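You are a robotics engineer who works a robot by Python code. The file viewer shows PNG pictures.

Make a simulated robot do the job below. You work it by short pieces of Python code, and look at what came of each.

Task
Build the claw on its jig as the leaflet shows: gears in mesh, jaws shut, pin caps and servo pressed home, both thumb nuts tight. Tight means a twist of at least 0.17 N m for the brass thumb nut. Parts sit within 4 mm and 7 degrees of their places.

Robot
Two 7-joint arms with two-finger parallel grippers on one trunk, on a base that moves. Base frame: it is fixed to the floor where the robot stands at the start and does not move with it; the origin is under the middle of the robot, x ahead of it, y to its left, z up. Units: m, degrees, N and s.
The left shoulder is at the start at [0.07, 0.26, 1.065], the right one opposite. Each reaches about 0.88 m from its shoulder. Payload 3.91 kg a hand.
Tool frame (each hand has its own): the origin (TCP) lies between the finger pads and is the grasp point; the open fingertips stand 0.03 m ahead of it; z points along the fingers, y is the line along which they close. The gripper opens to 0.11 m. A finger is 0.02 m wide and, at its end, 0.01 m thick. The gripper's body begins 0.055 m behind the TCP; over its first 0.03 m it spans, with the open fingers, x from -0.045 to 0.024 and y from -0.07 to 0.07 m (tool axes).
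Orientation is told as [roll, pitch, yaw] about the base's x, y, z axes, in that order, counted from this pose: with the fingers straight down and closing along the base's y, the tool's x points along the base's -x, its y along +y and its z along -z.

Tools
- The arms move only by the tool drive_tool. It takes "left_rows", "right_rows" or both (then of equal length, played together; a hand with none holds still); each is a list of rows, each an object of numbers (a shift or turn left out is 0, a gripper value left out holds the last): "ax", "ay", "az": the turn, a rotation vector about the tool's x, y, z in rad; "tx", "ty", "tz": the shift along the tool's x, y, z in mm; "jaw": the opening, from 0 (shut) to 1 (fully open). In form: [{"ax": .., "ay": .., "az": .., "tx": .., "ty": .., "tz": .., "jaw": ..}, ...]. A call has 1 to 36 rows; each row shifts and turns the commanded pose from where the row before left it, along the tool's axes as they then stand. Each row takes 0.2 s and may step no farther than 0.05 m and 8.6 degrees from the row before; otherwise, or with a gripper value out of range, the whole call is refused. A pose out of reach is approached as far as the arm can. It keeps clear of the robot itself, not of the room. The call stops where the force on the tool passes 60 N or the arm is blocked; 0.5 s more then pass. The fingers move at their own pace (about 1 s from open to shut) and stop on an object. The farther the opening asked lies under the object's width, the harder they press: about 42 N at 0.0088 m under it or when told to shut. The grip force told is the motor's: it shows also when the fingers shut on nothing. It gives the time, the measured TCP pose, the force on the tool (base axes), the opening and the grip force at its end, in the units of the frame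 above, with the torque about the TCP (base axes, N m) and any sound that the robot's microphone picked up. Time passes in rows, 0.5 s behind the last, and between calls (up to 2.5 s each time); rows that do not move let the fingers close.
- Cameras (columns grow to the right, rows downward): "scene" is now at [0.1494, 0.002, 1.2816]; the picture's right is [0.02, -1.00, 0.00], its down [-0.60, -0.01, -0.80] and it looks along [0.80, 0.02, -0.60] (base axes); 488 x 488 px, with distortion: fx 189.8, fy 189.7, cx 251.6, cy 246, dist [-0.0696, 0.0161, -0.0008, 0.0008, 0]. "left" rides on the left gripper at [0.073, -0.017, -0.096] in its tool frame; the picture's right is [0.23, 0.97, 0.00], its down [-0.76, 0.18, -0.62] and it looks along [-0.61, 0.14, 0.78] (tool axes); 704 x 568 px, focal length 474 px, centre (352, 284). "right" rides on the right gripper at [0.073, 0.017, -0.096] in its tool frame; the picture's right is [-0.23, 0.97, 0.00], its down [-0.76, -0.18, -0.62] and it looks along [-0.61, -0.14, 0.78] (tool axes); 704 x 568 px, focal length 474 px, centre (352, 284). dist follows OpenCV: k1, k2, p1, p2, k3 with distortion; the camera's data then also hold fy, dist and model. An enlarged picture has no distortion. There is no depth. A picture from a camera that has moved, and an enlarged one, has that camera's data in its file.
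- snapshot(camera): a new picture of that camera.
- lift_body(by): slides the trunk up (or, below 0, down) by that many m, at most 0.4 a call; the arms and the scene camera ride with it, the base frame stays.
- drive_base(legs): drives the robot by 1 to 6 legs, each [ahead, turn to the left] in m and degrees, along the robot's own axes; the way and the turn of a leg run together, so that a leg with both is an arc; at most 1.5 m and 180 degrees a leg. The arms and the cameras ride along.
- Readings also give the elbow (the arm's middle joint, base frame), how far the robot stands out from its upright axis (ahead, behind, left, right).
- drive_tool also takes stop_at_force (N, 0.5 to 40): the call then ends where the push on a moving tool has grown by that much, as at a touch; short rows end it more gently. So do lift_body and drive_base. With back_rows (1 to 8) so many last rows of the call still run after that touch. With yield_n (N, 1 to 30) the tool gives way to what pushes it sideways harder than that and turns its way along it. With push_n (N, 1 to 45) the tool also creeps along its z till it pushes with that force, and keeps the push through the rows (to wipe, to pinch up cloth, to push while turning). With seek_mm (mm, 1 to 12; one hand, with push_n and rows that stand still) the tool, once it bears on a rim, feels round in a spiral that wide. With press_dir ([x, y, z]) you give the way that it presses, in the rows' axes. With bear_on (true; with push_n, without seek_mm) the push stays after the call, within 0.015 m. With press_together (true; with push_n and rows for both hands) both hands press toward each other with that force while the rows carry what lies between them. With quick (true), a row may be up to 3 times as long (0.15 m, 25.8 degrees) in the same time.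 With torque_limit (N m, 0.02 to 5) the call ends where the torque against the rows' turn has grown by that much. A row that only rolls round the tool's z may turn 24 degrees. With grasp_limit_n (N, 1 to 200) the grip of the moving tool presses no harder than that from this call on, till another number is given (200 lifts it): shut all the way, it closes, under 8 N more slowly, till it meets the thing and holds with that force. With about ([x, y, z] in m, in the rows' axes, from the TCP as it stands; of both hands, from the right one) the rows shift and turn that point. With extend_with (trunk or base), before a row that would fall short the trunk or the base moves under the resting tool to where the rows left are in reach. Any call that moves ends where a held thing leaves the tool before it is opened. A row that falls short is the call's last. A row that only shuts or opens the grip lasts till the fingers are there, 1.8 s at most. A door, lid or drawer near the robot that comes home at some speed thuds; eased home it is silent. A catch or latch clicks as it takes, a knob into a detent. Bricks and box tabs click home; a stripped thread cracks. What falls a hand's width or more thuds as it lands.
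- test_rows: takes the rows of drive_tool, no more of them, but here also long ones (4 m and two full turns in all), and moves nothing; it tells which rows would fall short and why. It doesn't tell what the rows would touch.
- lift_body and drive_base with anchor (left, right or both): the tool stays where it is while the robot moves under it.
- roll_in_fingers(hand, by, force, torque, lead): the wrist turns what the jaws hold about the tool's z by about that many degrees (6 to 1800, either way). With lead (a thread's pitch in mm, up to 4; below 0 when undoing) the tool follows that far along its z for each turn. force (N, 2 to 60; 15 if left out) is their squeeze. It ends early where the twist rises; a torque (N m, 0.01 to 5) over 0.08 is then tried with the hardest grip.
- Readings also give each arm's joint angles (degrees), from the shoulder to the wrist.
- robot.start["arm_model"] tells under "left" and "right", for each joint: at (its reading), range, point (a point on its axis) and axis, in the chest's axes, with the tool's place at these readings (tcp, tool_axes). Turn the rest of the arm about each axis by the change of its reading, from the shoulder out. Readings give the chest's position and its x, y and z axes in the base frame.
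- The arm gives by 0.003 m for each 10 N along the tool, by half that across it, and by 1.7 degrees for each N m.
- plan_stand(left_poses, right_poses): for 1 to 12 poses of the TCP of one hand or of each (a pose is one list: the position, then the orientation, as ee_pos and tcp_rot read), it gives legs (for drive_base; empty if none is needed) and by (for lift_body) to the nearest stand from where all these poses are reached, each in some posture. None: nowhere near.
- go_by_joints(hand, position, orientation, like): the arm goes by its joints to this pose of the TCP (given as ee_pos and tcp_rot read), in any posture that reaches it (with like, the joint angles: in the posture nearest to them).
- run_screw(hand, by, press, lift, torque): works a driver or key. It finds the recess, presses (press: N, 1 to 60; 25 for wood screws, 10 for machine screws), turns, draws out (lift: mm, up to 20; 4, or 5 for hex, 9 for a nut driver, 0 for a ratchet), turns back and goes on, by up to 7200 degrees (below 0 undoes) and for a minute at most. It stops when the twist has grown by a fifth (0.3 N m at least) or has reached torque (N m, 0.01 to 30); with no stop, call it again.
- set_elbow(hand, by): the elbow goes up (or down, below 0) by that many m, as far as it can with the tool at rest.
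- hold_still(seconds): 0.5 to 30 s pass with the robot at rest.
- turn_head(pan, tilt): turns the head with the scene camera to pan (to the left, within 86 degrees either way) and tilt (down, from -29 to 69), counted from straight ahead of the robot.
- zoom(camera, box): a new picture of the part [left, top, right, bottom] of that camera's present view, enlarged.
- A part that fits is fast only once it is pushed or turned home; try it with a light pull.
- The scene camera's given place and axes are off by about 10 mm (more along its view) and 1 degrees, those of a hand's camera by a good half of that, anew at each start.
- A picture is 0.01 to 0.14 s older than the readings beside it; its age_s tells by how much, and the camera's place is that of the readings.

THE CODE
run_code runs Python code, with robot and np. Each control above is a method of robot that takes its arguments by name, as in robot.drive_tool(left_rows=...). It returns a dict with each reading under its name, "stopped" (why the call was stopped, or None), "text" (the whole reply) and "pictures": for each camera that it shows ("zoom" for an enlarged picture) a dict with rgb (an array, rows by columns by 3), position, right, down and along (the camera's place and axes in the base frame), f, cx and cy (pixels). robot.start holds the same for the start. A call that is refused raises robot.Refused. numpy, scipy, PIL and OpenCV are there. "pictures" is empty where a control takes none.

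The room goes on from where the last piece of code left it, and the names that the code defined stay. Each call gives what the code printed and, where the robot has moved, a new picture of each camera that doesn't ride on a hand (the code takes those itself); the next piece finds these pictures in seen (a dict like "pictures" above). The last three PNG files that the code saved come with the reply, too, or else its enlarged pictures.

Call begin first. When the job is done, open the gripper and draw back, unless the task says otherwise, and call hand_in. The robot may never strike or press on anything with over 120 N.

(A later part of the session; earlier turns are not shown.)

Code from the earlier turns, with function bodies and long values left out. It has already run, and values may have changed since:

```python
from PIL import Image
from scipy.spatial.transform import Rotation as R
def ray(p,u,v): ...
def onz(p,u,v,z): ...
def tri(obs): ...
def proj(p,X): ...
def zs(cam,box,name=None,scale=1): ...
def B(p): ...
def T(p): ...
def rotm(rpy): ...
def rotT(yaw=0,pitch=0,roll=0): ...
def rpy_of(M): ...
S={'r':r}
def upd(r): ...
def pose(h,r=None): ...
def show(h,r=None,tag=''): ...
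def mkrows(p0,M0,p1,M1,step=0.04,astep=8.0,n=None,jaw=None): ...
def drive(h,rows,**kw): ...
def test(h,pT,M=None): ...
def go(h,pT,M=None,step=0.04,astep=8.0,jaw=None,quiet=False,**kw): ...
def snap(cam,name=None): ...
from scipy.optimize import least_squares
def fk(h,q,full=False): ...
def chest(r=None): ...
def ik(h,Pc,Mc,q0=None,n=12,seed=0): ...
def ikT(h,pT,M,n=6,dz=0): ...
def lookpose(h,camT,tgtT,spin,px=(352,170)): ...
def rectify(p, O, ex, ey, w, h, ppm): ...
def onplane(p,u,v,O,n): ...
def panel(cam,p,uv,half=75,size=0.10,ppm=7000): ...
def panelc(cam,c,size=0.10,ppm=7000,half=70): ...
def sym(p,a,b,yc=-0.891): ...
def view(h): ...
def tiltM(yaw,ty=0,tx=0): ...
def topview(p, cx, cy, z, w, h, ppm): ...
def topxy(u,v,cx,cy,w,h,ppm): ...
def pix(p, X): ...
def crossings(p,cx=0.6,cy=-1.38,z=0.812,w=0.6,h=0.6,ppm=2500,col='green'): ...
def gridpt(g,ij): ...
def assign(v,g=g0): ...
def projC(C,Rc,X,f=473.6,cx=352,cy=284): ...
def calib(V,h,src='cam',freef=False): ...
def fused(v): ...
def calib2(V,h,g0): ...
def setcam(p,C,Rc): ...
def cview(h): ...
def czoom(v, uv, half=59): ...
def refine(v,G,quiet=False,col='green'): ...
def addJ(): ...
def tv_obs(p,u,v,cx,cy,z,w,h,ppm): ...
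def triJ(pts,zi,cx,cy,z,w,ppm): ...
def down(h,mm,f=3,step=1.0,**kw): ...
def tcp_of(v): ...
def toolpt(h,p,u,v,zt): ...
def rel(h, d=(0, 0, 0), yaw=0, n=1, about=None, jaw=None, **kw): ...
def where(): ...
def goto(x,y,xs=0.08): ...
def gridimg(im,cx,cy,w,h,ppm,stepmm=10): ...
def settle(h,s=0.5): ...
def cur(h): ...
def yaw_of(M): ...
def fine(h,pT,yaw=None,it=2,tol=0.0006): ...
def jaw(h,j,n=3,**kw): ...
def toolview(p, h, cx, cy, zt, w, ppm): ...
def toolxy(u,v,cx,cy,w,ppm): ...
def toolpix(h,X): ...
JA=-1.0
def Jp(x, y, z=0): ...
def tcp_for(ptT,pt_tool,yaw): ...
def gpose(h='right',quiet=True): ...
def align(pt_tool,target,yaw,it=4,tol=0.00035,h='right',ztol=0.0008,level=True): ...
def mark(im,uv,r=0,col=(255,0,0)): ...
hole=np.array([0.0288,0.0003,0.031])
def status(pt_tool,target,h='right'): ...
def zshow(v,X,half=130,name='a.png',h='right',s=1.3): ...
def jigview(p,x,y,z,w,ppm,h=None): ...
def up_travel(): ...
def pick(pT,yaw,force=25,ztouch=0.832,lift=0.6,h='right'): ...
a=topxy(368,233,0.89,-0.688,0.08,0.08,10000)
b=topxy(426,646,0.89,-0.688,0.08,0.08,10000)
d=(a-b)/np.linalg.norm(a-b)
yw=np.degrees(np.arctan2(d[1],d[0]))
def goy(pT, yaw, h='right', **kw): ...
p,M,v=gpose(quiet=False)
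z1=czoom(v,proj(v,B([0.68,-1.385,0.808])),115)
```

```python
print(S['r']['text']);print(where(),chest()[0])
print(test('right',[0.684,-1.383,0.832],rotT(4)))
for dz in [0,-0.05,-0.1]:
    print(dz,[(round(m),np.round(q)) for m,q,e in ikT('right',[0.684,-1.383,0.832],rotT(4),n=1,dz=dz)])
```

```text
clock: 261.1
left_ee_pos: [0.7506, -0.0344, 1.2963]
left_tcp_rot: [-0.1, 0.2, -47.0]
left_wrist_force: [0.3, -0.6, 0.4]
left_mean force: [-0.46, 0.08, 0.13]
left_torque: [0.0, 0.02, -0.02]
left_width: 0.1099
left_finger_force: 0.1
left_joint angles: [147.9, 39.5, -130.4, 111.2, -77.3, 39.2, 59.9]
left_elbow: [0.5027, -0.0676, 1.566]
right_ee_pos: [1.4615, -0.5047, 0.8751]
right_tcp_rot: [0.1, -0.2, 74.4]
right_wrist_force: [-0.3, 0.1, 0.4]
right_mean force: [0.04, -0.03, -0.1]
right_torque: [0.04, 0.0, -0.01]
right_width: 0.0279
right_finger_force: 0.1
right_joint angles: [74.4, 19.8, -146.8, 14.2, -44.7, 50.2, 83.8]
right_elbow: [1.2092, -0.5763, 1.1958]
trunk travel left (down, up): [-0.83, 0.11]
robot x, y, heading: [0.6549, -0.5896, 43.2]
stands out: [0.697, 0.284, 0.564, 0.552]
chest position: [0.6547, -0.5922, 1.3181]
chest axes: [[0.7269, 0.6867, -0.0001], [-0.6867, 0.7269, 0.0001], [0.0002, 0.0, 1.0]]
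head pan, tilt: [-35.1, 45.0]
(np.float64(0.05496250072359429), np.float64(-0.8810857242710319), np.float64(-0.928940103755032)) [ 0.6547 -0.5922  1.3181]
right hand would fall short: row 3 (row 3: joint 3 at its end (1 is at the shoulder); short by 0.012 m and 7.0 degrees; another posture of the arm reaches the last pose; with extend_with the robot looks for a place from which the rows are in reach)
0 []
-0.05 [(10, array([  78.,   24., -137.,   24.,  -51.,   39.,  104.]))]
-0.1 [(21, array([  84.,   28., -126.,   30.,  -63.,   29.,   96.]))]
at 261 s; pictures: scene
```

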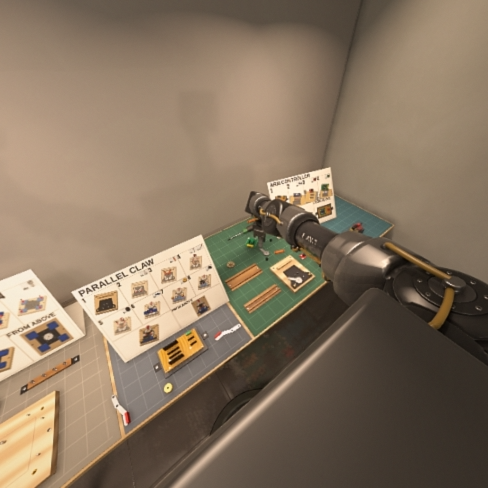

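```python
def drive(h,rows,check=True,**kw):
    out=None
    for i in range(0,len(rows),36):
        if check:
            t=robot.test_rows(**{h+'_rows':rows[i:i+36]})['text']
            if 'every row is in reach' not in t: raise RuntimeError(t)
        out=upd(robot.drive_tool(**{h+'_rows':rows[i:i+36]},**kw))
        if 'short' in out['text']: print('SHORT:',[l for l in out['text'].split('\n') if 'short' in l])
        if out['stopped']:
            print('STOP',out['stopped'])
            if 'stop_at_force' not in kw and 'torque_limit' not in kw: raise RuntimeError(out['stopped'])
            break
    return out
for rx in [0.055,0.10,0.14]:
  for cz in [1.28,1.32]:
    for pT,yw in [([0.684,-1.383,0.832],4),([0.455,-1.425,0.853],-41)]:
        o=ik('right',np.array(pT)-[rx,-0.881,cz],rotm([0,0,yw+0.9]),[80,50,-110,80,-60,0,140],n=1);print(rx,cz,yw,[(round(m),np.round(q)) for m,q,e in o])
go('right',[0.60,-1.38,0.98],rotT(20))
r=upd(robot.drive_base(legs=[[0.075,0]]));print(r['stopped'],where());show('right');print(S['r']['right_joint angles'])
```

```text
0.055 1.28 4 [(10, array([  77.,   25., -137.,   24.,  -50.,   39.,  104.]))]
0.055 1.28 -41 [(19, array([ 66.,  72., -92.,  94., -65.,  -9., 150.]))]
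0.055 1.32 4 [(0, array([  70.,   21., -147.,   15.,  -37.,   48.,  114.]))]
0.055 1.32 -41 [(22, array([ 55.,  70., -85.,  89., -62., -11., 146.]))]
0.1 1.28 4 [(20, array([  76.,   40., -106.,   45.,  -64.,    9.,   95.]))]
0.1 1.28 -41 [(20, array([ 58.,  78., -86., 102., -64., -12., 151.]))]
0.1 1.32 4 [(23, array([  70.,   35., -105.,   34.,  -61.,   11.,   90.]))]
0.1 1.32 -41 [(24, array([ 47.,  75., -79.,  97., -60., -14., 147.]))]
0.14 1.28 4 [(21, array([  75.,   48., -104.,   62.,  -63.,    3.,  101.]))]
0.14 1.28 -41 [(21, array([ 46.,  83., -77., 108., -62., -14., 151.]))]
0.14 1.32 4 [(23, array([ 69.,  45., -99.,  54., -61.,   1.,  96.]))]
0.14 1.32 -41 [(25, array([ 35.,  79., -70., 103., -58., -16., 147.]))]
 right T [ 0.5998 -1.3805  0.9794] rpyT [ 0.1 -0.5 20.2] F [-0.3  1.1 -0.4] Tq [ 0.01 -0.02 -0.06] w 0.0279 gf 0.1 stop None
None (np.float64(0.134304327066017), np.float64(-0.8809649242344126), np.float64(-0.9328745530326188))
 right T [ 0.677  -1.3841  0.9779] rpyT [ 0.3  0.  19.9] F [-0.3 -0.7  1.1] Tq [0.01 0.01 0.  ] w 0.0279 gf 0.0 stop None
[95.2, 50.1, -118.0, 74.8, -67.3, 9.5, 94.8]
at 265 s; pictures: scene
```

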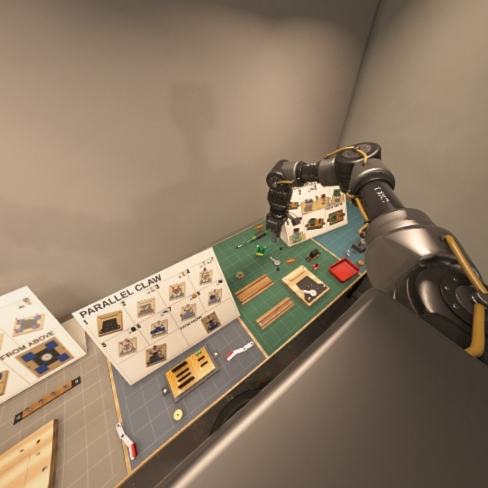

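```python
def pick2(pT,yaw,force=25,ztouch=0.8318,lift=0.6,h='right',j=0.0):
    align(np.zeros(3),[pT[0],pT[1],ztouch+0.008],yaw,it=2,tol=0.0006)
    r=down(h,11,2.5,0.5)
    p,M,v=gpose(h)
    if abs(p[2]-ztouch)>0.0015 or not r['stopped']: raise RuntimeError('unexpected touch height %s'%p)
    rel(h,(0,0,lift));jaw(h,j,grasp_limit_n=force);p,M,v=gpose(h);print('gripped at',p,'tool z of the support',p[2]-(ztouch-0.030));return p[2]-(ztouch-0.030)
a=topxy(372,648,0.68,-1.385,0.08,0.08,10000);b=topxy(342,228,0.68,-1.385,0.08,0.08,10000);d=(b-a)/np.linalg.norm(a-b);yw=np.degrees(np.arctan2(d[1],d[0]));print(a,b,yw)
go('right',[*(a+d*0.029),0.87],rotT(yw),jaw=0.28)
zb_=pick2(a+d*0.029,yw)
rel('right',(0,0,60),n=5)
v=cview('right');z1=czoom(v,toolpix('right',[0.012,0,0.025]),120)
Image.fromarray(toolview(z1,'right',0.012,0,zb_-0.006,0.075,10000)).save('a.png')
go('right',tcp_for(Jp(0,-15.25,40),hole,JA-40),rotT(JA-40));settle('right');print(S['r']['right_joint angles'])
p,M,v=gpose(quiet=False);z2=czoom(v,proj(v,B(Jp(10,15,6))),120)
Image.fromarray(jigview(z2,15,20,6,80,10)).save('b.png')
```

```text
[ 0.6552 -1.3822] [ 0.6972 -1.3792] 4.085616779974736
 right T [ 0.6815 -1.3775  0.8721] rpyT [-0.2 -0.2  4.4] F [-0.1 -0.7  0.9] Tq [-0.04 -0.01  0.04] w 0.0309 gf 0.0 stop None
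aligned it 2 err mm [-0.19  0.59  0.31] rpy [0.13 0.29 3.87] grid n 5
 right T [ 0.6863 -1.3796  0.8308] rpyT [0.1 0.2 3.9] F [ 0.  -0.1 -0.2] Tq [-0.02  0.01  0.  ] w 0.031 gf 0.5 stop stopped in row 18 (right hand): the force on the tool changed by as much as was asked; the commanded pose now lies on the row's line, as far along as the tool got
 right T [ 0.6867 -1.3798  0.8308] rpyT [0.4 0.  3.8] F [-0.8  0.2  0.6] Tq [-0.01 -0.01  0.01] w 0.0109 gf 20.3 stop None
gripped at [ 0.6858 -1.3811  0.832 ] tool z of the support 0.030233595047994166
 right T [ 0.4542 -1.4267  0.8921] rpyT [  0.1   0.  -41. ] F [-1.1  0.3 -0.4] Tq [ 0.04 -0.04  0.01] w 0.0108 gf 24.6 stop None
[72.2, 80.3, -105.7, 106.7, -58.7, -11.8, 153.7]
grid n 2 shift mm [-0.65 -0.    0.52] rot [-0.01  0.01 -0.01] res 0.02
at 278 s; pictures: scene, a.png, b.png
```

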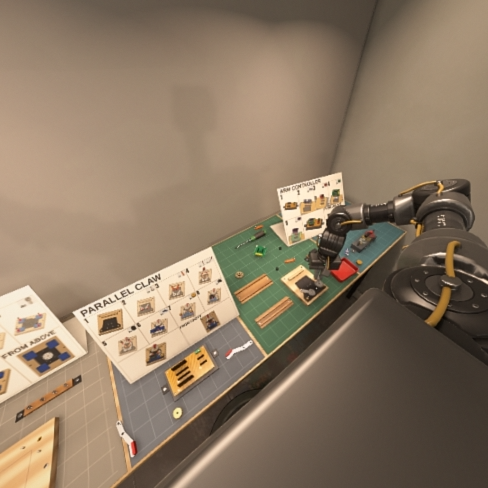

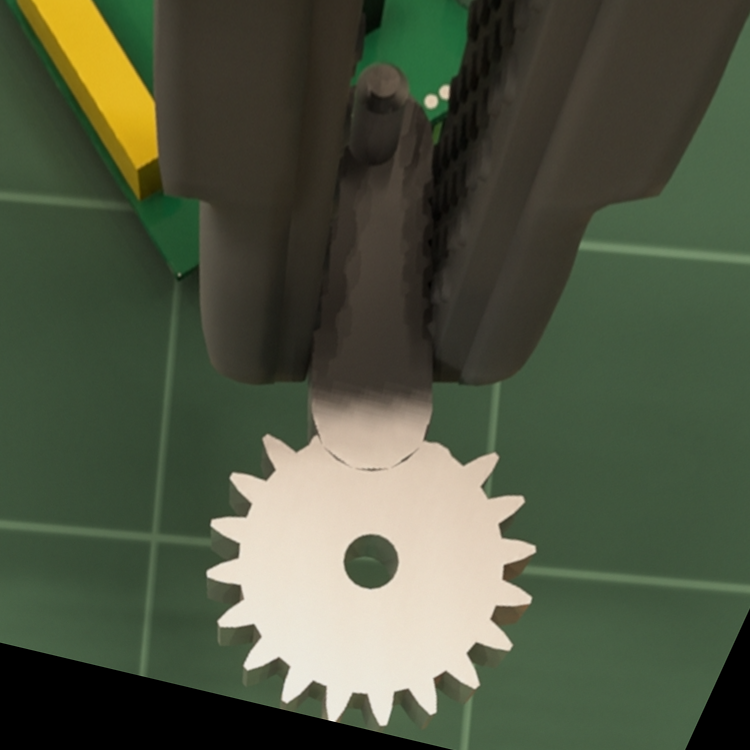

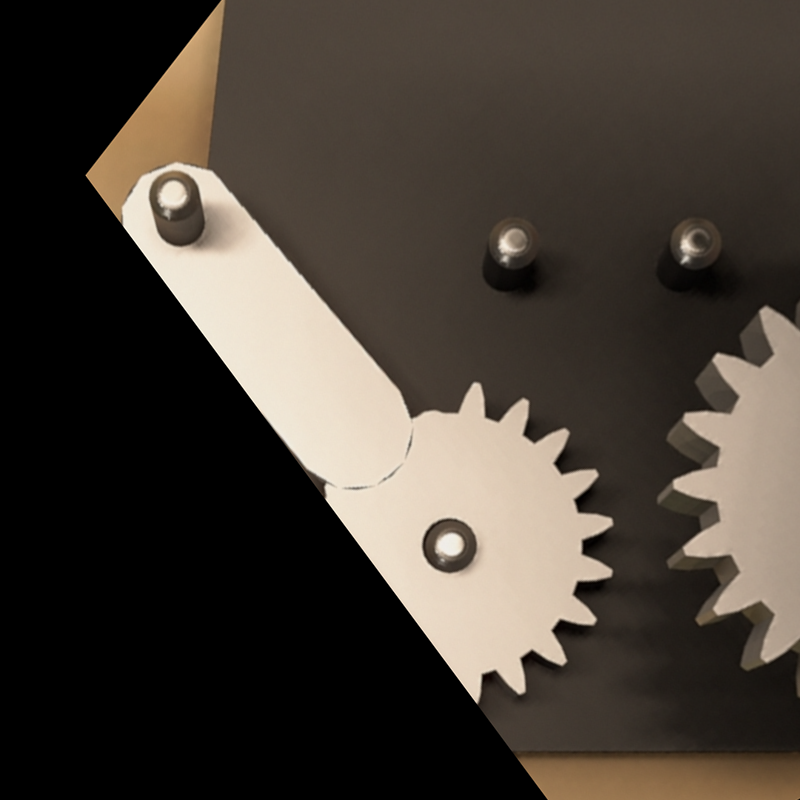

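```python
from scipy.ndimage import map_coordinates
def refine(v,G,quiet=False,col='green'):
    C0=v['position'];R0_=np.array([v['right'],v['down'],v['along']]).T
    img=v['rgb'].astype(np.float32);c,s=np.cos(G[3]),np.sin(G[3]);ex=B([c,s,0]);ey=B([-s,c,0]);O=B(G[:3])
    pts=[];nrm=[]
    for i in range(0,12):
        for t in np.arange(-0.30,0.2,0.004):
            if abs(t/0.05-round(t/0.05))>0.09: pts.append(O+ex*i*0.05+ey*t);nrm.append(ex)
    for j in range(-5,4):
        for t in np.arange(0.0,0.55,0.004):
            if abs(t/0.05-round(t/0.05))>0.09: pts.append(O+ey*j*0.05+ex*t);nrm.append(ey)
    pts=np.array(pts);nrm=np.array(nrm)
    d=(pts-C0)@R0_;ok=(d[:,2]>0.05)&(d[:,2]<0.42);pts=pts[ok];nrm=nrm[ok]
    uv=projC(C0,R0_,pts);ok=(uv[:,0]>8)&(uv[:,0]<696)&(uv[:,1]>8)&(uv[:,1]<420);pts=pts[ok];nrm=nrm[ok]
    off=np.arange(-4.5,4.51,0.15)/1000
    X=pts[:,None]+nrm[:,None]*off[None,:,None];uv=projC(C0,R0_,X.reshape(-1,3))-0.5
    pr=np.stack([map_coordinates(img[...,k],[uv[:,1],uv[:,0]],order=1,mode='constant').reshape(len(pts),-1) for k in range(3)],-1)
    gr=((pr[...,1]>pr[...,0]*1.03)&(pr[...,1]>pr[...,2]*1.05)&(pr[...,1]>50)).all(1)
    g=pr.mean(-1);e0=g[:,:5].mean(1);e1=g[:,-5:].mean(1);dd=g-(e0[:,None]+(e1-e0)[:,None]*np.linspace(0,1,len(off)))
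    pk=dd.max(1);w=np.clip(dd-0.4*pk[:,None],0,None);m=(w@off)/(w.sum(1)+1e-9);sd=np.sqrt(np.clip((w@off**2)/(w.sum(1)+1e-9)-m*m,0,None))
    ok=gr&(pk>12)&(np.abs(e0-e1)<12)&(sd<0.0006)&(np.abs(m)<0.003)
    v['ij']=np.zeros(ok.sum())
    if ok.sum()<8: print('no grid');return v
    P=pts[ok];N=nrm[ok];rays=(P+N*m[ok,None]-C0)
    def f(e):
        r_=R.from_rotvec(e[3:]).apply(rays);C=C0+e[:3];Q=C+r_*((G[2]-C[2])/r_[:,2])[:,None]
        return np.r_[((Q-P)*N).sum(1)/0.00012,e[:3]/0.0006,e[3:]/0.0012]
    o=least_squares(f,np.zeros(6),x_scale='jac',loss='soft_l1',f_scale=1.5);e=o.x
    setcam(v,C0+e[:3],R.from_rotvec(e[3:]).as_matrix()@R0_)
    if not quiet: print('grid n',len(P),'shift mm',np.round(T(e[:3])*1000,2),'rot',np.round(np.degrees(T(e[3:])),2),'res mm',round(np.median(np.abs(o.fun))*0.12,3))
    return v
hole=np.array([0.0306,0.0004,0.0302])
p,M,v=gpose(quiet=False)
v=align(hole,Jp(0,-15.25,20),JA-39.8,it=2)
v=align(hole,Jp(0,-15.25,10.2),JA-39.8)
def overlay(v,X,pts,half=130,name='a.png',s=1.4):
    z1=czoom(v,toolpix('right',X),half);im=np.ascontiguousarray(z1['rgb']).copy()
    for p in pts: mark(im,proj(z1,B(Jp(*p)))-0.5)
    Image.fromarray(im).resize((int(704*s),int(568*s)),Image.LANCZOS).save(name);return z1
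PINS=[(0,15.25,8.6),(0,-15.25,8.6),(30,9,8.6),(30,-9,8.6),(-8,48,16.4),(-8,-48,16.4)]
z1=overlay(v,[0.028,0.005,0.03],PINS)
```

```text
grid n 95 shift mm [-0.55  0.17  0.55] rot [-0.04  0.03 -0.03] res mm 0.016
aligned it 1 err mm [-0.18  0.    0.6 ] rpy [ -0.05  -0.35 -40.7 ] grid n 81
aligned it 2 err mm [-0.05 -0.22 -0.39] rpy [ -0.11   0.16 -40.7 ] grid n 71
at 281 s; pictures: scene, a.png
```

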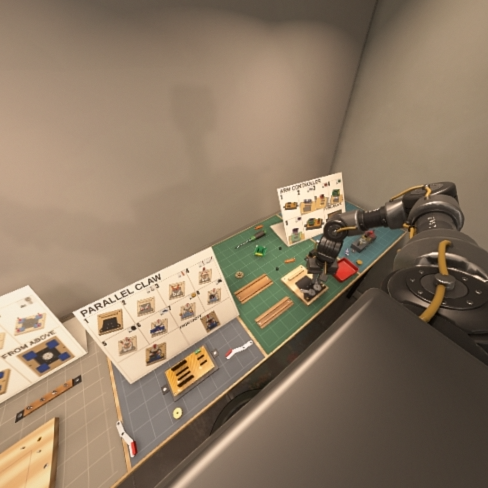

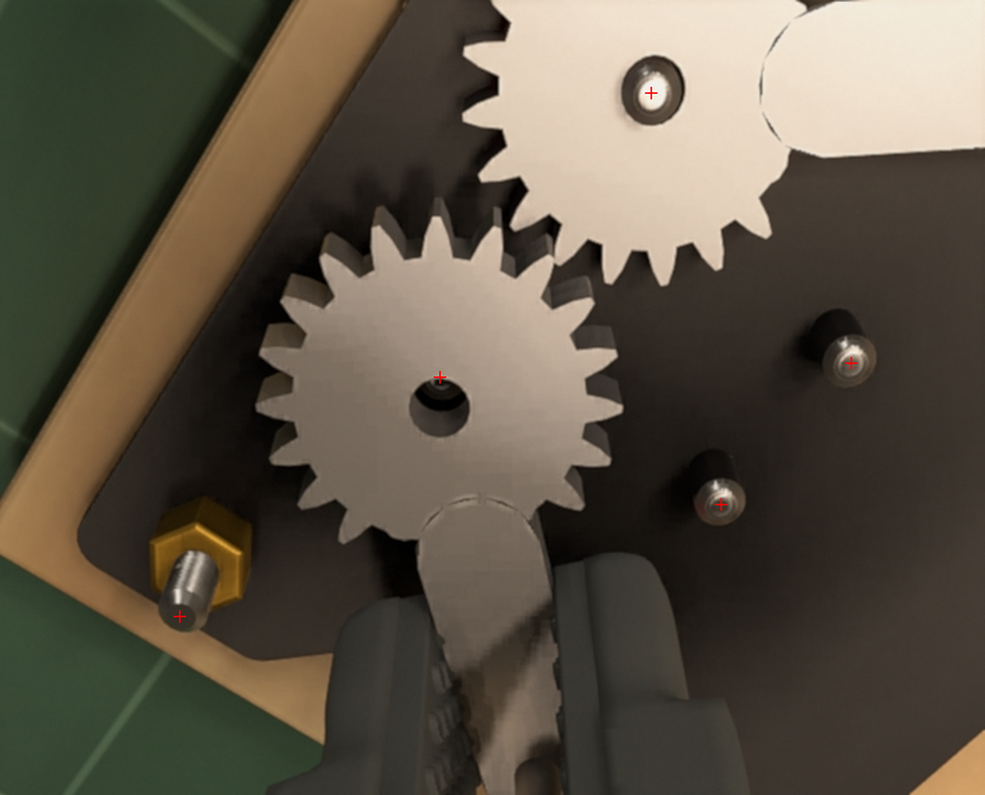

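```python
r=down('right',12,4,0.5)
v=status(hole,Jp(0,-15.25,0));z1=czoom(v,proj(v,B(Jp(5,0,6))),140)
Image.fromarray(jigview(z1,8,0,6,80,11)).save('a.png')
```

```text
right T [ 0.4562 -1.4276  0.8587] rpyT [ -0.1   0.2 -40.7] F [-0.6  0.3 -0.7] Tq [-0.04  0.01 -0.01] w 0.0108 gf 24.7 stop stopped in row 11 (right hand): the force on the tool changed by as much as was asked; the commanded pose now lies on the row's line, as far along as the tool got
point - target mm [0.24 0.41 6.83] rpy [ -0.06   0.18 -40.68]
at 283 s; pictures: scene, a.png
```

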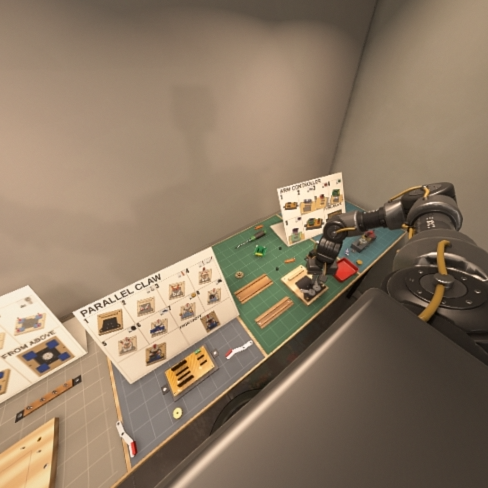

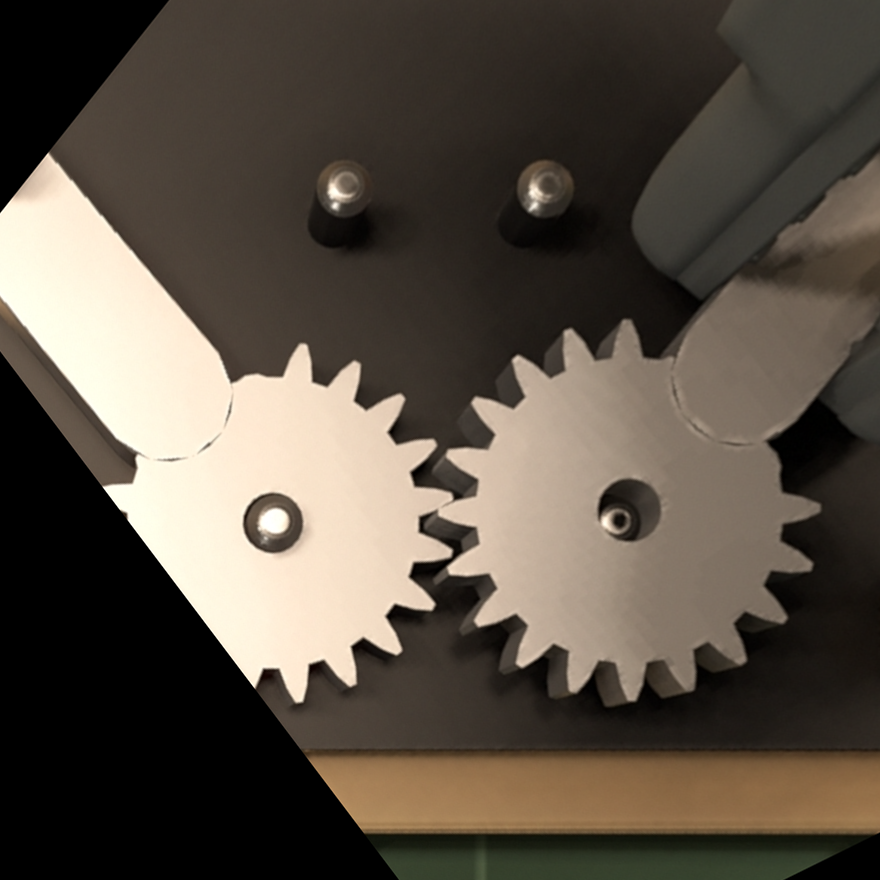

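```python
r=down('right',8,5,0.3)
v=status(hole,Jp(0,-15.25,0));z1=czoom(v,proj(v,B(Jp(0,0,6))),75)
Image.fromarray(jigview(z1,0,-3,6,45,20)).save('a.png')
```

```text
right T [ 0.456  -1.4266  0.8521] rpyT [ -0.    0.1 -40.6] F [ 0.9 -2.   3.9] Tq [-0.02  0.02  0.02] w 0.0108 gf 24.9 stop None
point - target mm [0.15 0.45 0.33] rpy [ -0.08   0.07 -40.63]
at 289 s; pictures: scene, a.png
```

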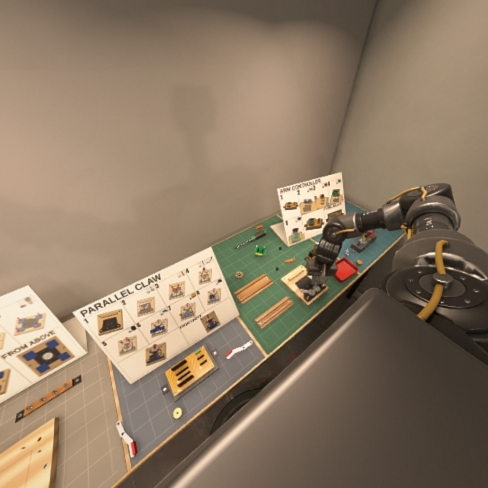

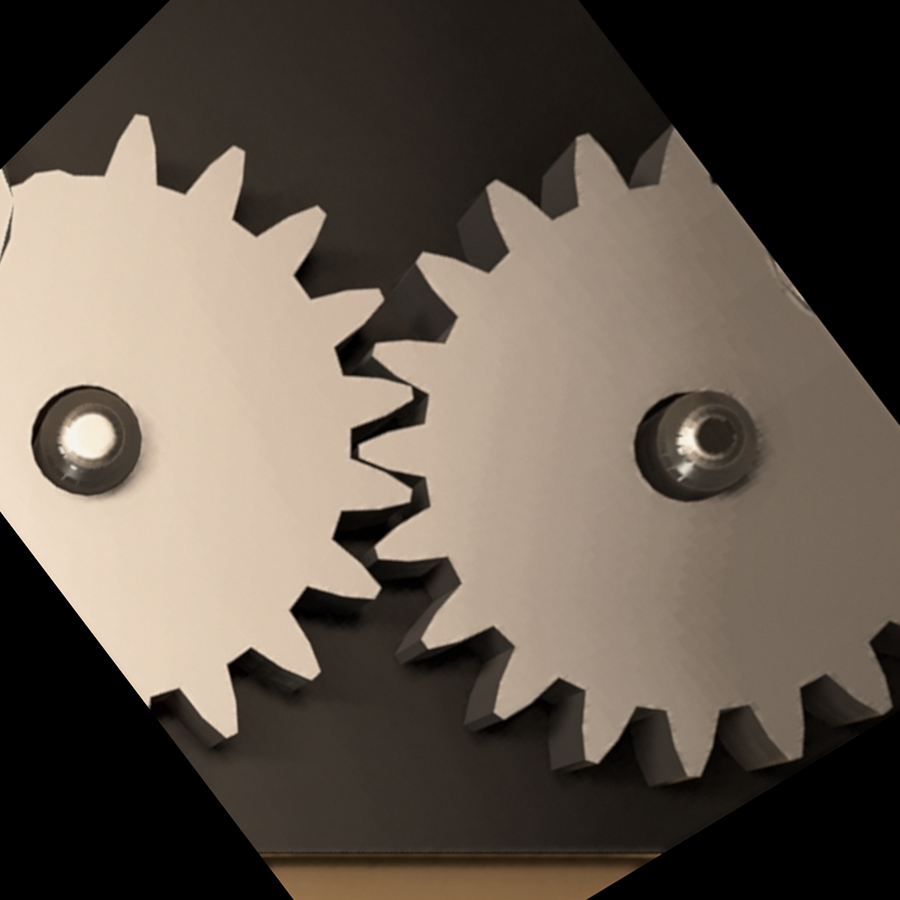

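```python
rel('right',(0,0,0.8))
jaw('right',0.15)
rel('right',(0,0,1.2))
piv=Jp(0,-15.25,2.0);pt=np.array([0.041,0,0.030])
align(pt,piv,JA-40,it=1)
for th in [36,32,28,25]:
    align(pt,piv,JA-th,it=1,tol=0.0005);show('right')
p,M,v=gpose();z1=czoom(v,proj(v,B(Jp(15,0,6))),170)
Image.fromarray(jigview(v,20,0,6,110,8)).save('a.png')
```

```text
right T [ 0.4554 -1.4264  0.8524] rpyT [ -0.    0.1 -40.6] F [ 0.7 -0.7 -0.3] Tq [0.01 0.01 0.01] w 0.0171 gf 0.0 stop None
aligned it 1 err mm [-0.51 -0.5  -0.79] rpy [ -0.03   0.07 -41.12] grid n 66
aligned it 1 err mm [ 0.48  0.72 -0.33] rpy [  0.13   0.05 -37.11] grid n 64
 right T [ 0.4645 -1.4312  0.8542] rpyT [  0.1   0.1 -37.1] F [0.6 0.4 0.5] Tq [-0.01  0.01 -0.01] w 0.0171 gf 0.2 stop None
aligned it 1 err mm [-0.43 -0.37  0.22] rpy [  0.21   0.06 -32.95] grid n 71
 right T [ 0.4675 -1.4276  0.8533] rpyT [  0.2   0.1 -32.9] F [-0.3 -1.1  0.6] Tq [-0.04 -0.01 -0.02] w 0.017 gf 0.1 stop None
aligned it 1 err mm [-0.08 -0.04  0.22] rpy [ -0.33  -0.41 -28.88] grid n 76
 right T [ 0.4691 -1.4263  0.8531] rpyT [ -0.4  -0.5 -28.9] F [-0.8  0.8 -0.3] Tq [-0.01 -0.01  0.02] w 0.0167 gf 0.0 stop None
aligned it 1 err mm [ 0.47 -0.35  0.5 ] rpy [  0.25   0.07 -26.41] grid n 80
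 right T [ 0.4699 -1.4262  0.8537] rpyT [  0.2   0.1 -26.4] F [ 0.4 -0.9  0.3] Tq [0.04 0.01 0.01] w 0.0168 gf 0.1 stop None
at 295 s; pictures: scene, a.png
```

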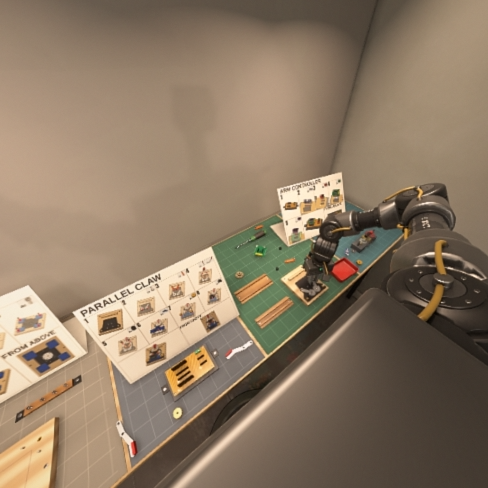

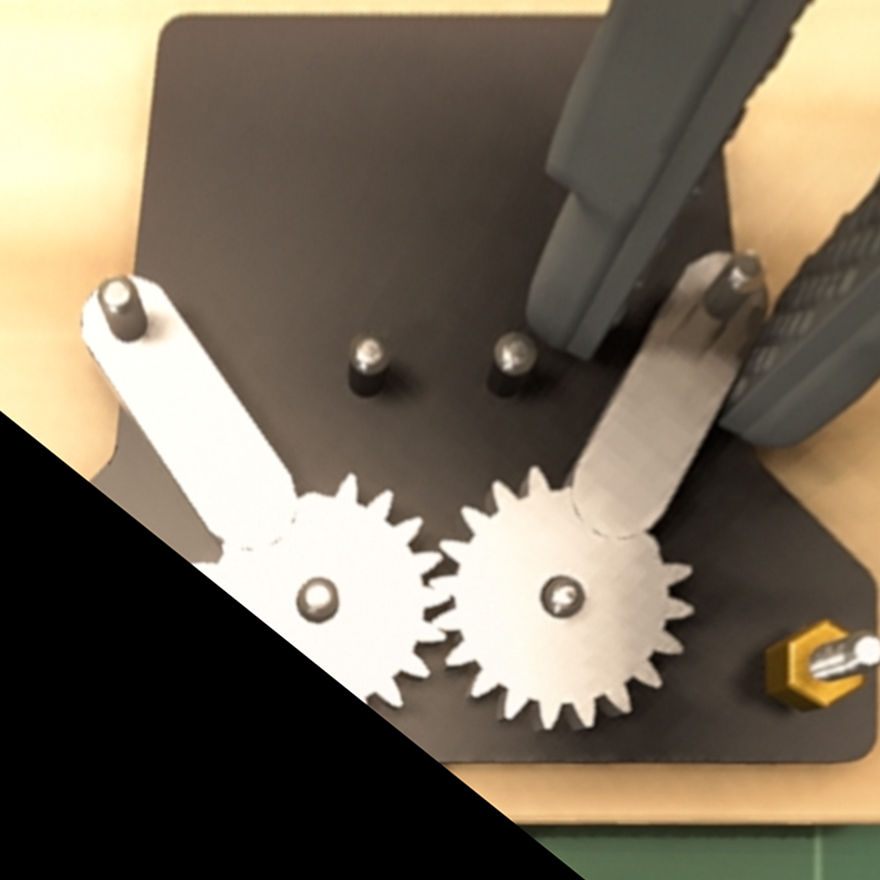

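```python
align(pt,piv,JA-23.8,it=1,tol=0.0005);show('right')
align(pt,piv,JA-25.5,it=1,tol=0.0005)
rel('right',(0,0,25),n=4)
pivL=Jp(0,15.25,2.0);ptL=np.array([0.042,0,0.030])
goy(tcp_for(Jp(0,15.25,27),ptL,JA+34),JA+34)
align(ptL,Jp(0,15.25,17),JA+34,it=2,tol=0.0005)
r=down('right',15,3,1.0)
if not r['stopped']:
    for th in [30,27,24]:
        align(ptL,pivL,JA+th,it=1,tol=0.0005)
    align(ptL,pivL,JA+26,it=1,tol=0.0005);show('right')
    rel('right',(0,0,25),n=4)
    go('right',Jp(40,0,75),rotT(JA),jaw=0.7);settle('right')
p,M,v=gpose();z1=czoom(v,proj(v,B(Jp(15,0,6))),120)
Image.fromarray(jigview(z1,20,0,6,100,10,70)).save('a.png')
```

```text
aligned it 1 err mm [-0.11 -0.1  -0.44] rpy [  0.05   0.11 -24.64] grid n 83
 right T [ 0.4703 -1.4241  0.8538] rpyT [  0.1   0.2 -24.6] F [-0.1 -0.3  0.1] Tq [0.01 0.01 0.01] w 0.0171 gf 0.0 stop None
aligned it 1 err mm [-0.19 -0.   -0.17] rpy [  0.05   0.14 -26.42] grid n 81
 right T [ 0.4696 -1.3529  0.8794] rpyT [ 0.1  0.  32.8] F [-0.8 -0.5 -0.9] Tq [-0.03  0.03 -0.03] w 0.0171 gf 0.1 stop None
aligned it 1 err mm [-0.33 -0.15 -0.13] rpy [ 0.07  0.05 32.78] grid n 132
 right T [ 0.4688 -1.3534  0.8528] rpyT [-0.1  0.1 32.8] F [ 0.4 -0.6  0.7] Tq [0. 0. 0.] w 0.0171 gf 0.0 stop None
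aligned it 1 err mm [0.14 0.13 0.5 ] rpy [-0.41 -0.12 29.  ] grid n 83
aligned it 1 err mm [ 0.3  -0.03 -0.34] rpy [ 0.33  0.22 26.23] grid n 88
aligned it 1 err mm [ 0.48  0.24 -0.84] rpy [-0.06  0.06 22.93] grid n 100
aligned it 1 err mm [0.12 0.43 0.56] rpy [-0.06  0.04 24.97] grid n 90
 right T [ 0.4721 -1.3583  0.8526] rpyT [-0.1  0.  25.1] F [-0.2 -0.8  0. ] Tq [0.04 0.01 0.03] w 0.0171 gf 0.2 stop None
 right T [ 0.473  -1.3906  0.898 ] rpyT [ 0.   0.  -1.4] F [-0.1 -0.   0.2] Tq [0.01 0.01 0.01] w 0.0763 gf 0.0 stop None
at 311 s; pictures: scene, a.png
```

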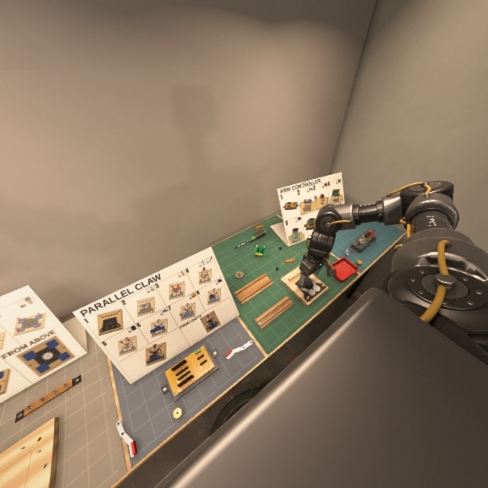

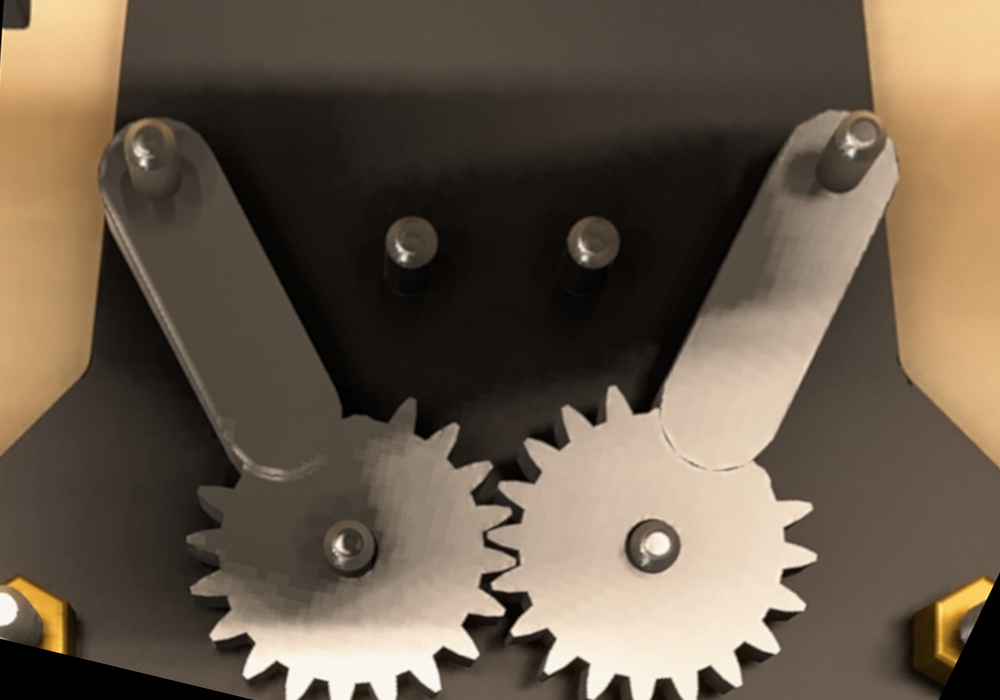

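```python
goy([0.58,-1.42,0.95],90,jaw=0.3)
goy([0.605,-1.455,0.89],245)
go('right',[0.605,-1.455,0.872],rotT(245));settle('right')
p,M,v=gpose(quiet=False);Image.fromarray(v['rgb']).save('b.png')
z1=czoom(v,proj(v,B([0.605,-1.445,0.808])),110)
Image.fromarray(topview(z1,0.60,-1.445,0.8078,0.08,0.08,10000)).save('a.png')
```

```text
right T [ 0.5812 -1.4207  0.9488] rpyT [ 0.1 -0.1 90.3] F [-0.5  0.5 -0.1] Tq [ 0.04  0.01 -0.01] w 0.0333 gf 0.0 stop None
 right T [ 0.6063 -1.4541  0.8887] rpyT [  -0.2    0.1 -115.1] F [-0.3  0.4 -0.2] Tq [-0.02  0.02 -0.02] w 0.0333 gf 0.0 stop None
 right T [ 0.6045 -1.4542  0.8721] rpyT [   0.2   -0.1 -115. ] F [-1.3  0.8 -0.5] Tq [-0.01  0.02 -0.01] w 0.0333 gf 0.0 stop None
grid n 173 shift mm [-0.84 -0.33  0.04] rot [-0.01 -0.02  0.07] res mm 0.019
at 320 s; pictures: scene, b.png, a.png
```

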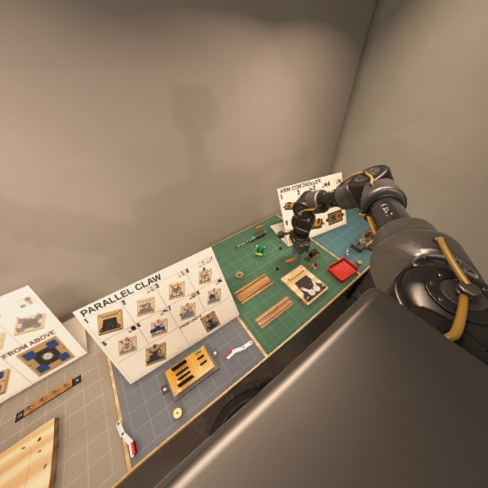

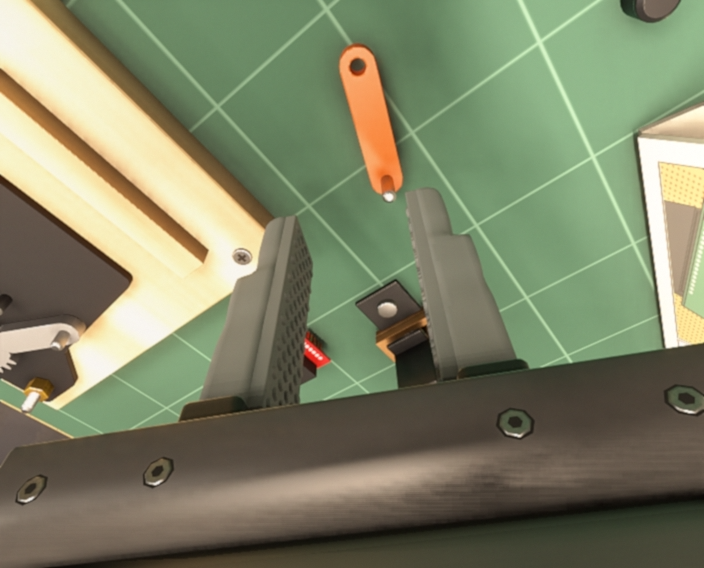

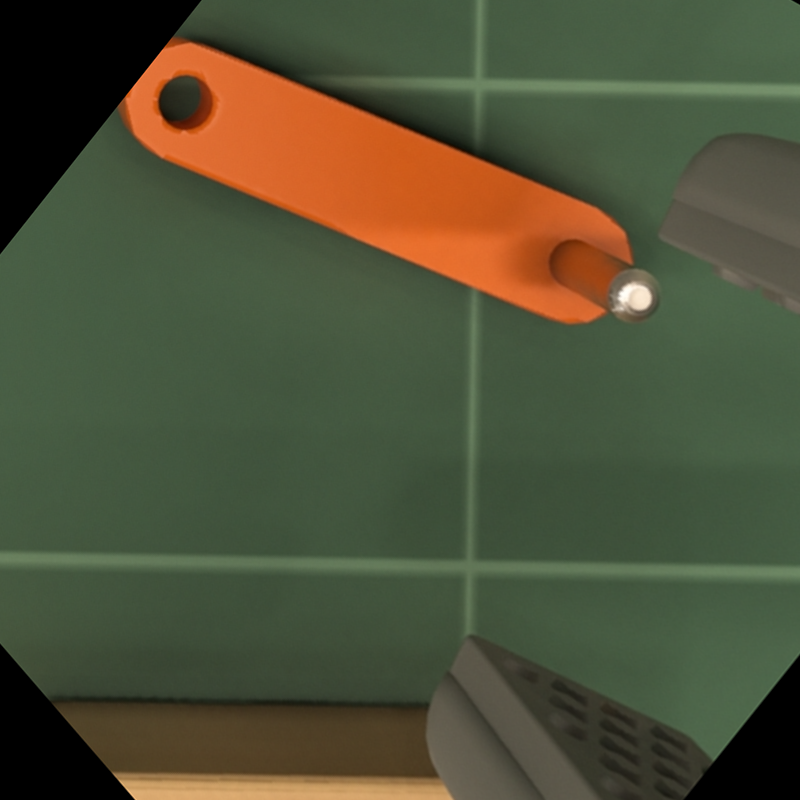

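```python
a=topxy(186,102,0.60,-1.445,0.08,0.08,10000);b=topxy(574,264,0.60,-1.445,0.08,0.08,10000);d=(b-a)/np.linalg.norm(a-b);yw=np.degrees(np.arctan2(d[1],d[0]))%360;print(a,b,yw)
go('right',[*(a+d*0.037),0.865],rotT(yw),jaw=0.24)
zb_=pick2(a+d*0.037,yw)
rel('right',(0,0,75),n=6)
v=cview('right');z1=czoom(v,toolpix('right',[0.018,0,0.025]),120)
Image.fromarray(toolview(z1,'right',0.016,0,zb_-0.006,0.075,10000)).save('a.png')
goy(tcp_for(Jp(0+30,9,45),[0.037,0,0.030],JA+27),JA+27)
```

```text
[ 0.6298 -1.4236] [ 0.6136 -1.4624] 247.33820620506214
 right T [ 0.6142 -1.4586  0.867 ] rpyT [  -0.2    0.  -113. ] F [-0.7  0.7 -0.5] Tq [0.01 0.01 0.01] w 0.0271 gf 0.0 stop None
aligned it 2 err mm [ 0.66  0.38 -0.71] rpy [  -0.1     0.07 -112.46] grid n 98
 right T [ 0.6166 -1.4581  0.832 ] rpyT [  -0.4    0.  -112.5] F [-0.5  0.2  0.3] Tq [-0.03 -0.04  0.  ] w 0.0271 gf 0.0 stop stopped in row 18 (right hand): the force on the tool changed by as much as was asked; the commanded pose now lies on the row's line, as far along as the tool got
 right T [ 0.6163 -1.4585  0.8317] rpyT [  -0.4    0.  -112.4] F [-0.1  0.4  0.3] Tq [0.01 0.   0.02] w 0.0111 gf 23.5 stop None
gripped at [ 0.6152 -1.4588  0.8324] tool z of the support 0.030633003357564137
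 right T [ 0.499  -1.3647  0.898 ] rpyT [ 0.1  0.2 25.9] F [-0.1 -0.9  0.2] Tq [0.01 0.01 0.04] w 0.0111 gf 23.5 stop None
at 338 s; pictures: scene, a.png
```

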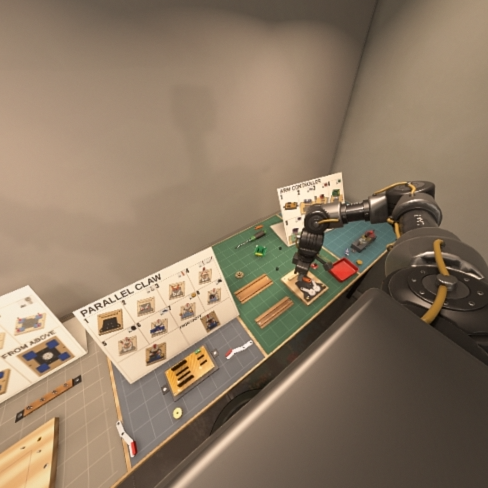

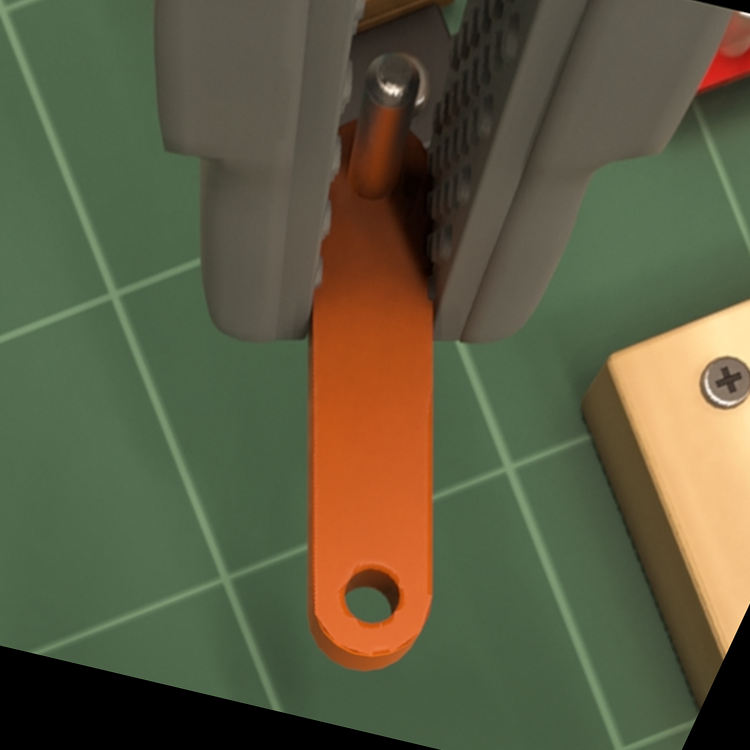

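```python
def insert(pt,x,y,z0,ztop,yaw,f=5,tries=3):
    align(pt,Jp(x,y,ztop+8),yaw,it=1,tol=0.001)
    align(pt,Jp(x,y,ztop+1.6),yaw,it=5)
    for k in range(tries):
        p,M,v=gpose();e=(p+T(M@pt)-Jp(x,y,z0))*1000
        r=down('right',e[2]+1.2,f,0.4)
        p,M,v=gpose();e=(p+T(M@pt)-Jp(x,y,z0))*1000;print('left to go',np.round(e,2))
        if e[2]<0.8: return True,v
    return False,v
hole=np.array([0.0381,0.0003,0.0306])
ok,v=insert(hole,30,9,0,8.6,JA+27.5)
z1=overlay(v,[0.025,0,0.03],[])
```

```text
aligned it 1 err mm [0.37 0.69 0.41] rpy [-0.15 -0.02 26.44] grid n 176
aligned it 5 err mm [ 0.4   0.31 -0.07] rpy [-0.14 -0.03 26.43] grid n 165
 right T [ 0.4968 -1.3662  0.8534] rpyT [-0.2  0.  26.5] F [0.7 0.4 1.7] Tq [0.04 0.02 0.  ] w 0.0111 gf 24.1 stop stopped in row 26 (right hand): the force on the tool changed by as much as was asked; the commanded pose now lies on the row's line, as far along as the tool got
left to go [ 0.15 -0.1   0.34]
at 349 s; pictures: scene, a.png
```

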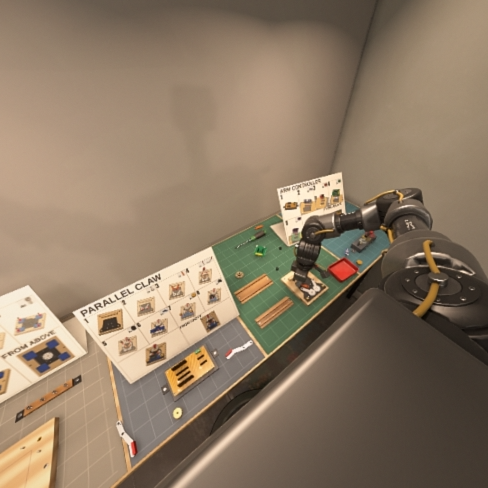

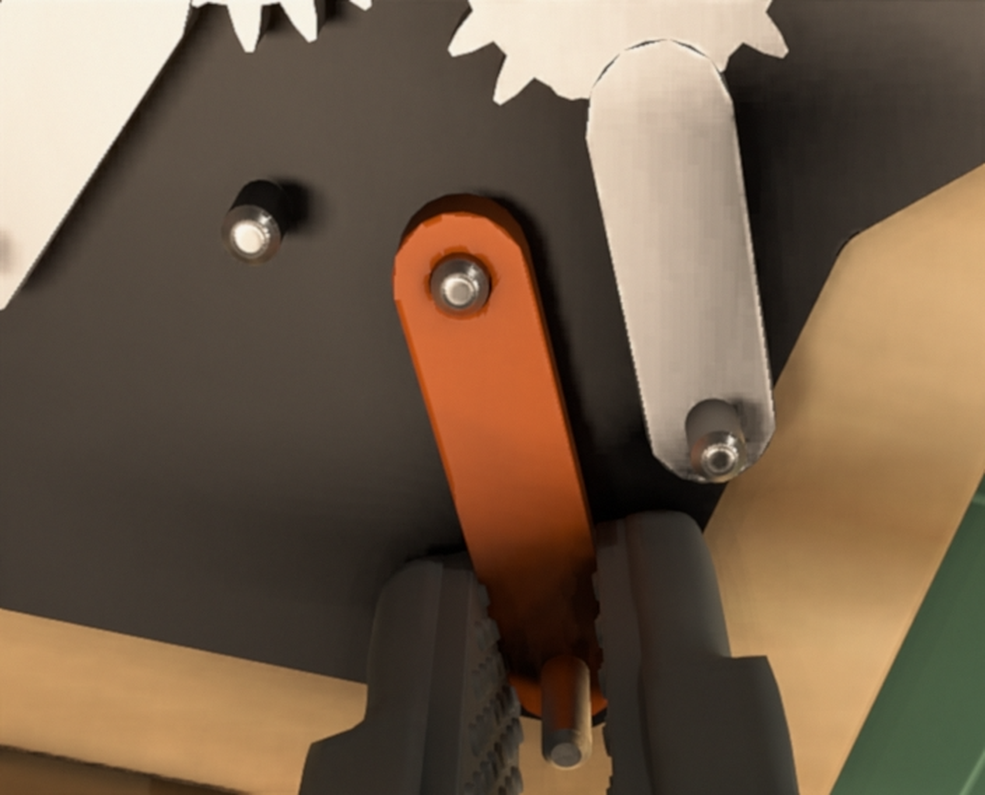

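```python
rel('right',(0,0,0.5));jaw('right',0.16)
rel('right',(0,0,35),n=5)
up_travel()
upd(robot.turn_head(pan=-20,tilt=45))
goto(0.30,-1.10)
go('right',[0.80,-1.40,1.17],rotT(15),jaw=0.6)
go('right',[0.82,-1.40,1.02],rotT(5));settle('right')
p,M,va=gpose(quiet=False);Image.fromarray(va['rgb']).save('a.png')
sv=snap('scene')
```

```text
right T [ 0.4976 -1.3663  0.8533] rpyT [-0.2  0.  26.5] F [-0.7 -0.6  0.2] Tq [-0.03  0.01  0.  ] w 0.018 gf 0.1 stop None
 right T [ 0.601  -1.22    1.2521] rpyT [-0.2 -0.1 15.2] F [-0.3 -0.4  0.5] Tq [ 0.02 -0.01 -0.01] w 0.018 gf 0.0 stop None
at [ 0.302 -1.103 -0.536] chest z 1.3787
 right T [ 0.797  -1.4008  1.1718] rpyT [ 0.1 -0.4 14.7] F [ 0.4 -0.6  0.2] Tq [-0.02  0.02  0.03] w 0.0663 gf 0.1 stop None
 right T [ 0.8211 -1.4002  1.0173] rpyT [-0.1  0.1  5.6] F [ 0.1 -0.1 -0.2] Tq [0.01 0.01 0.  ] w 0.0663 gf 0.1 stop None
grid n 384 shift mm [-1.47 -0.83  0.59] rot [-0.01 -0.12  0.01] res mm 0.046
at 375 s; pictures: scene, a.png
```

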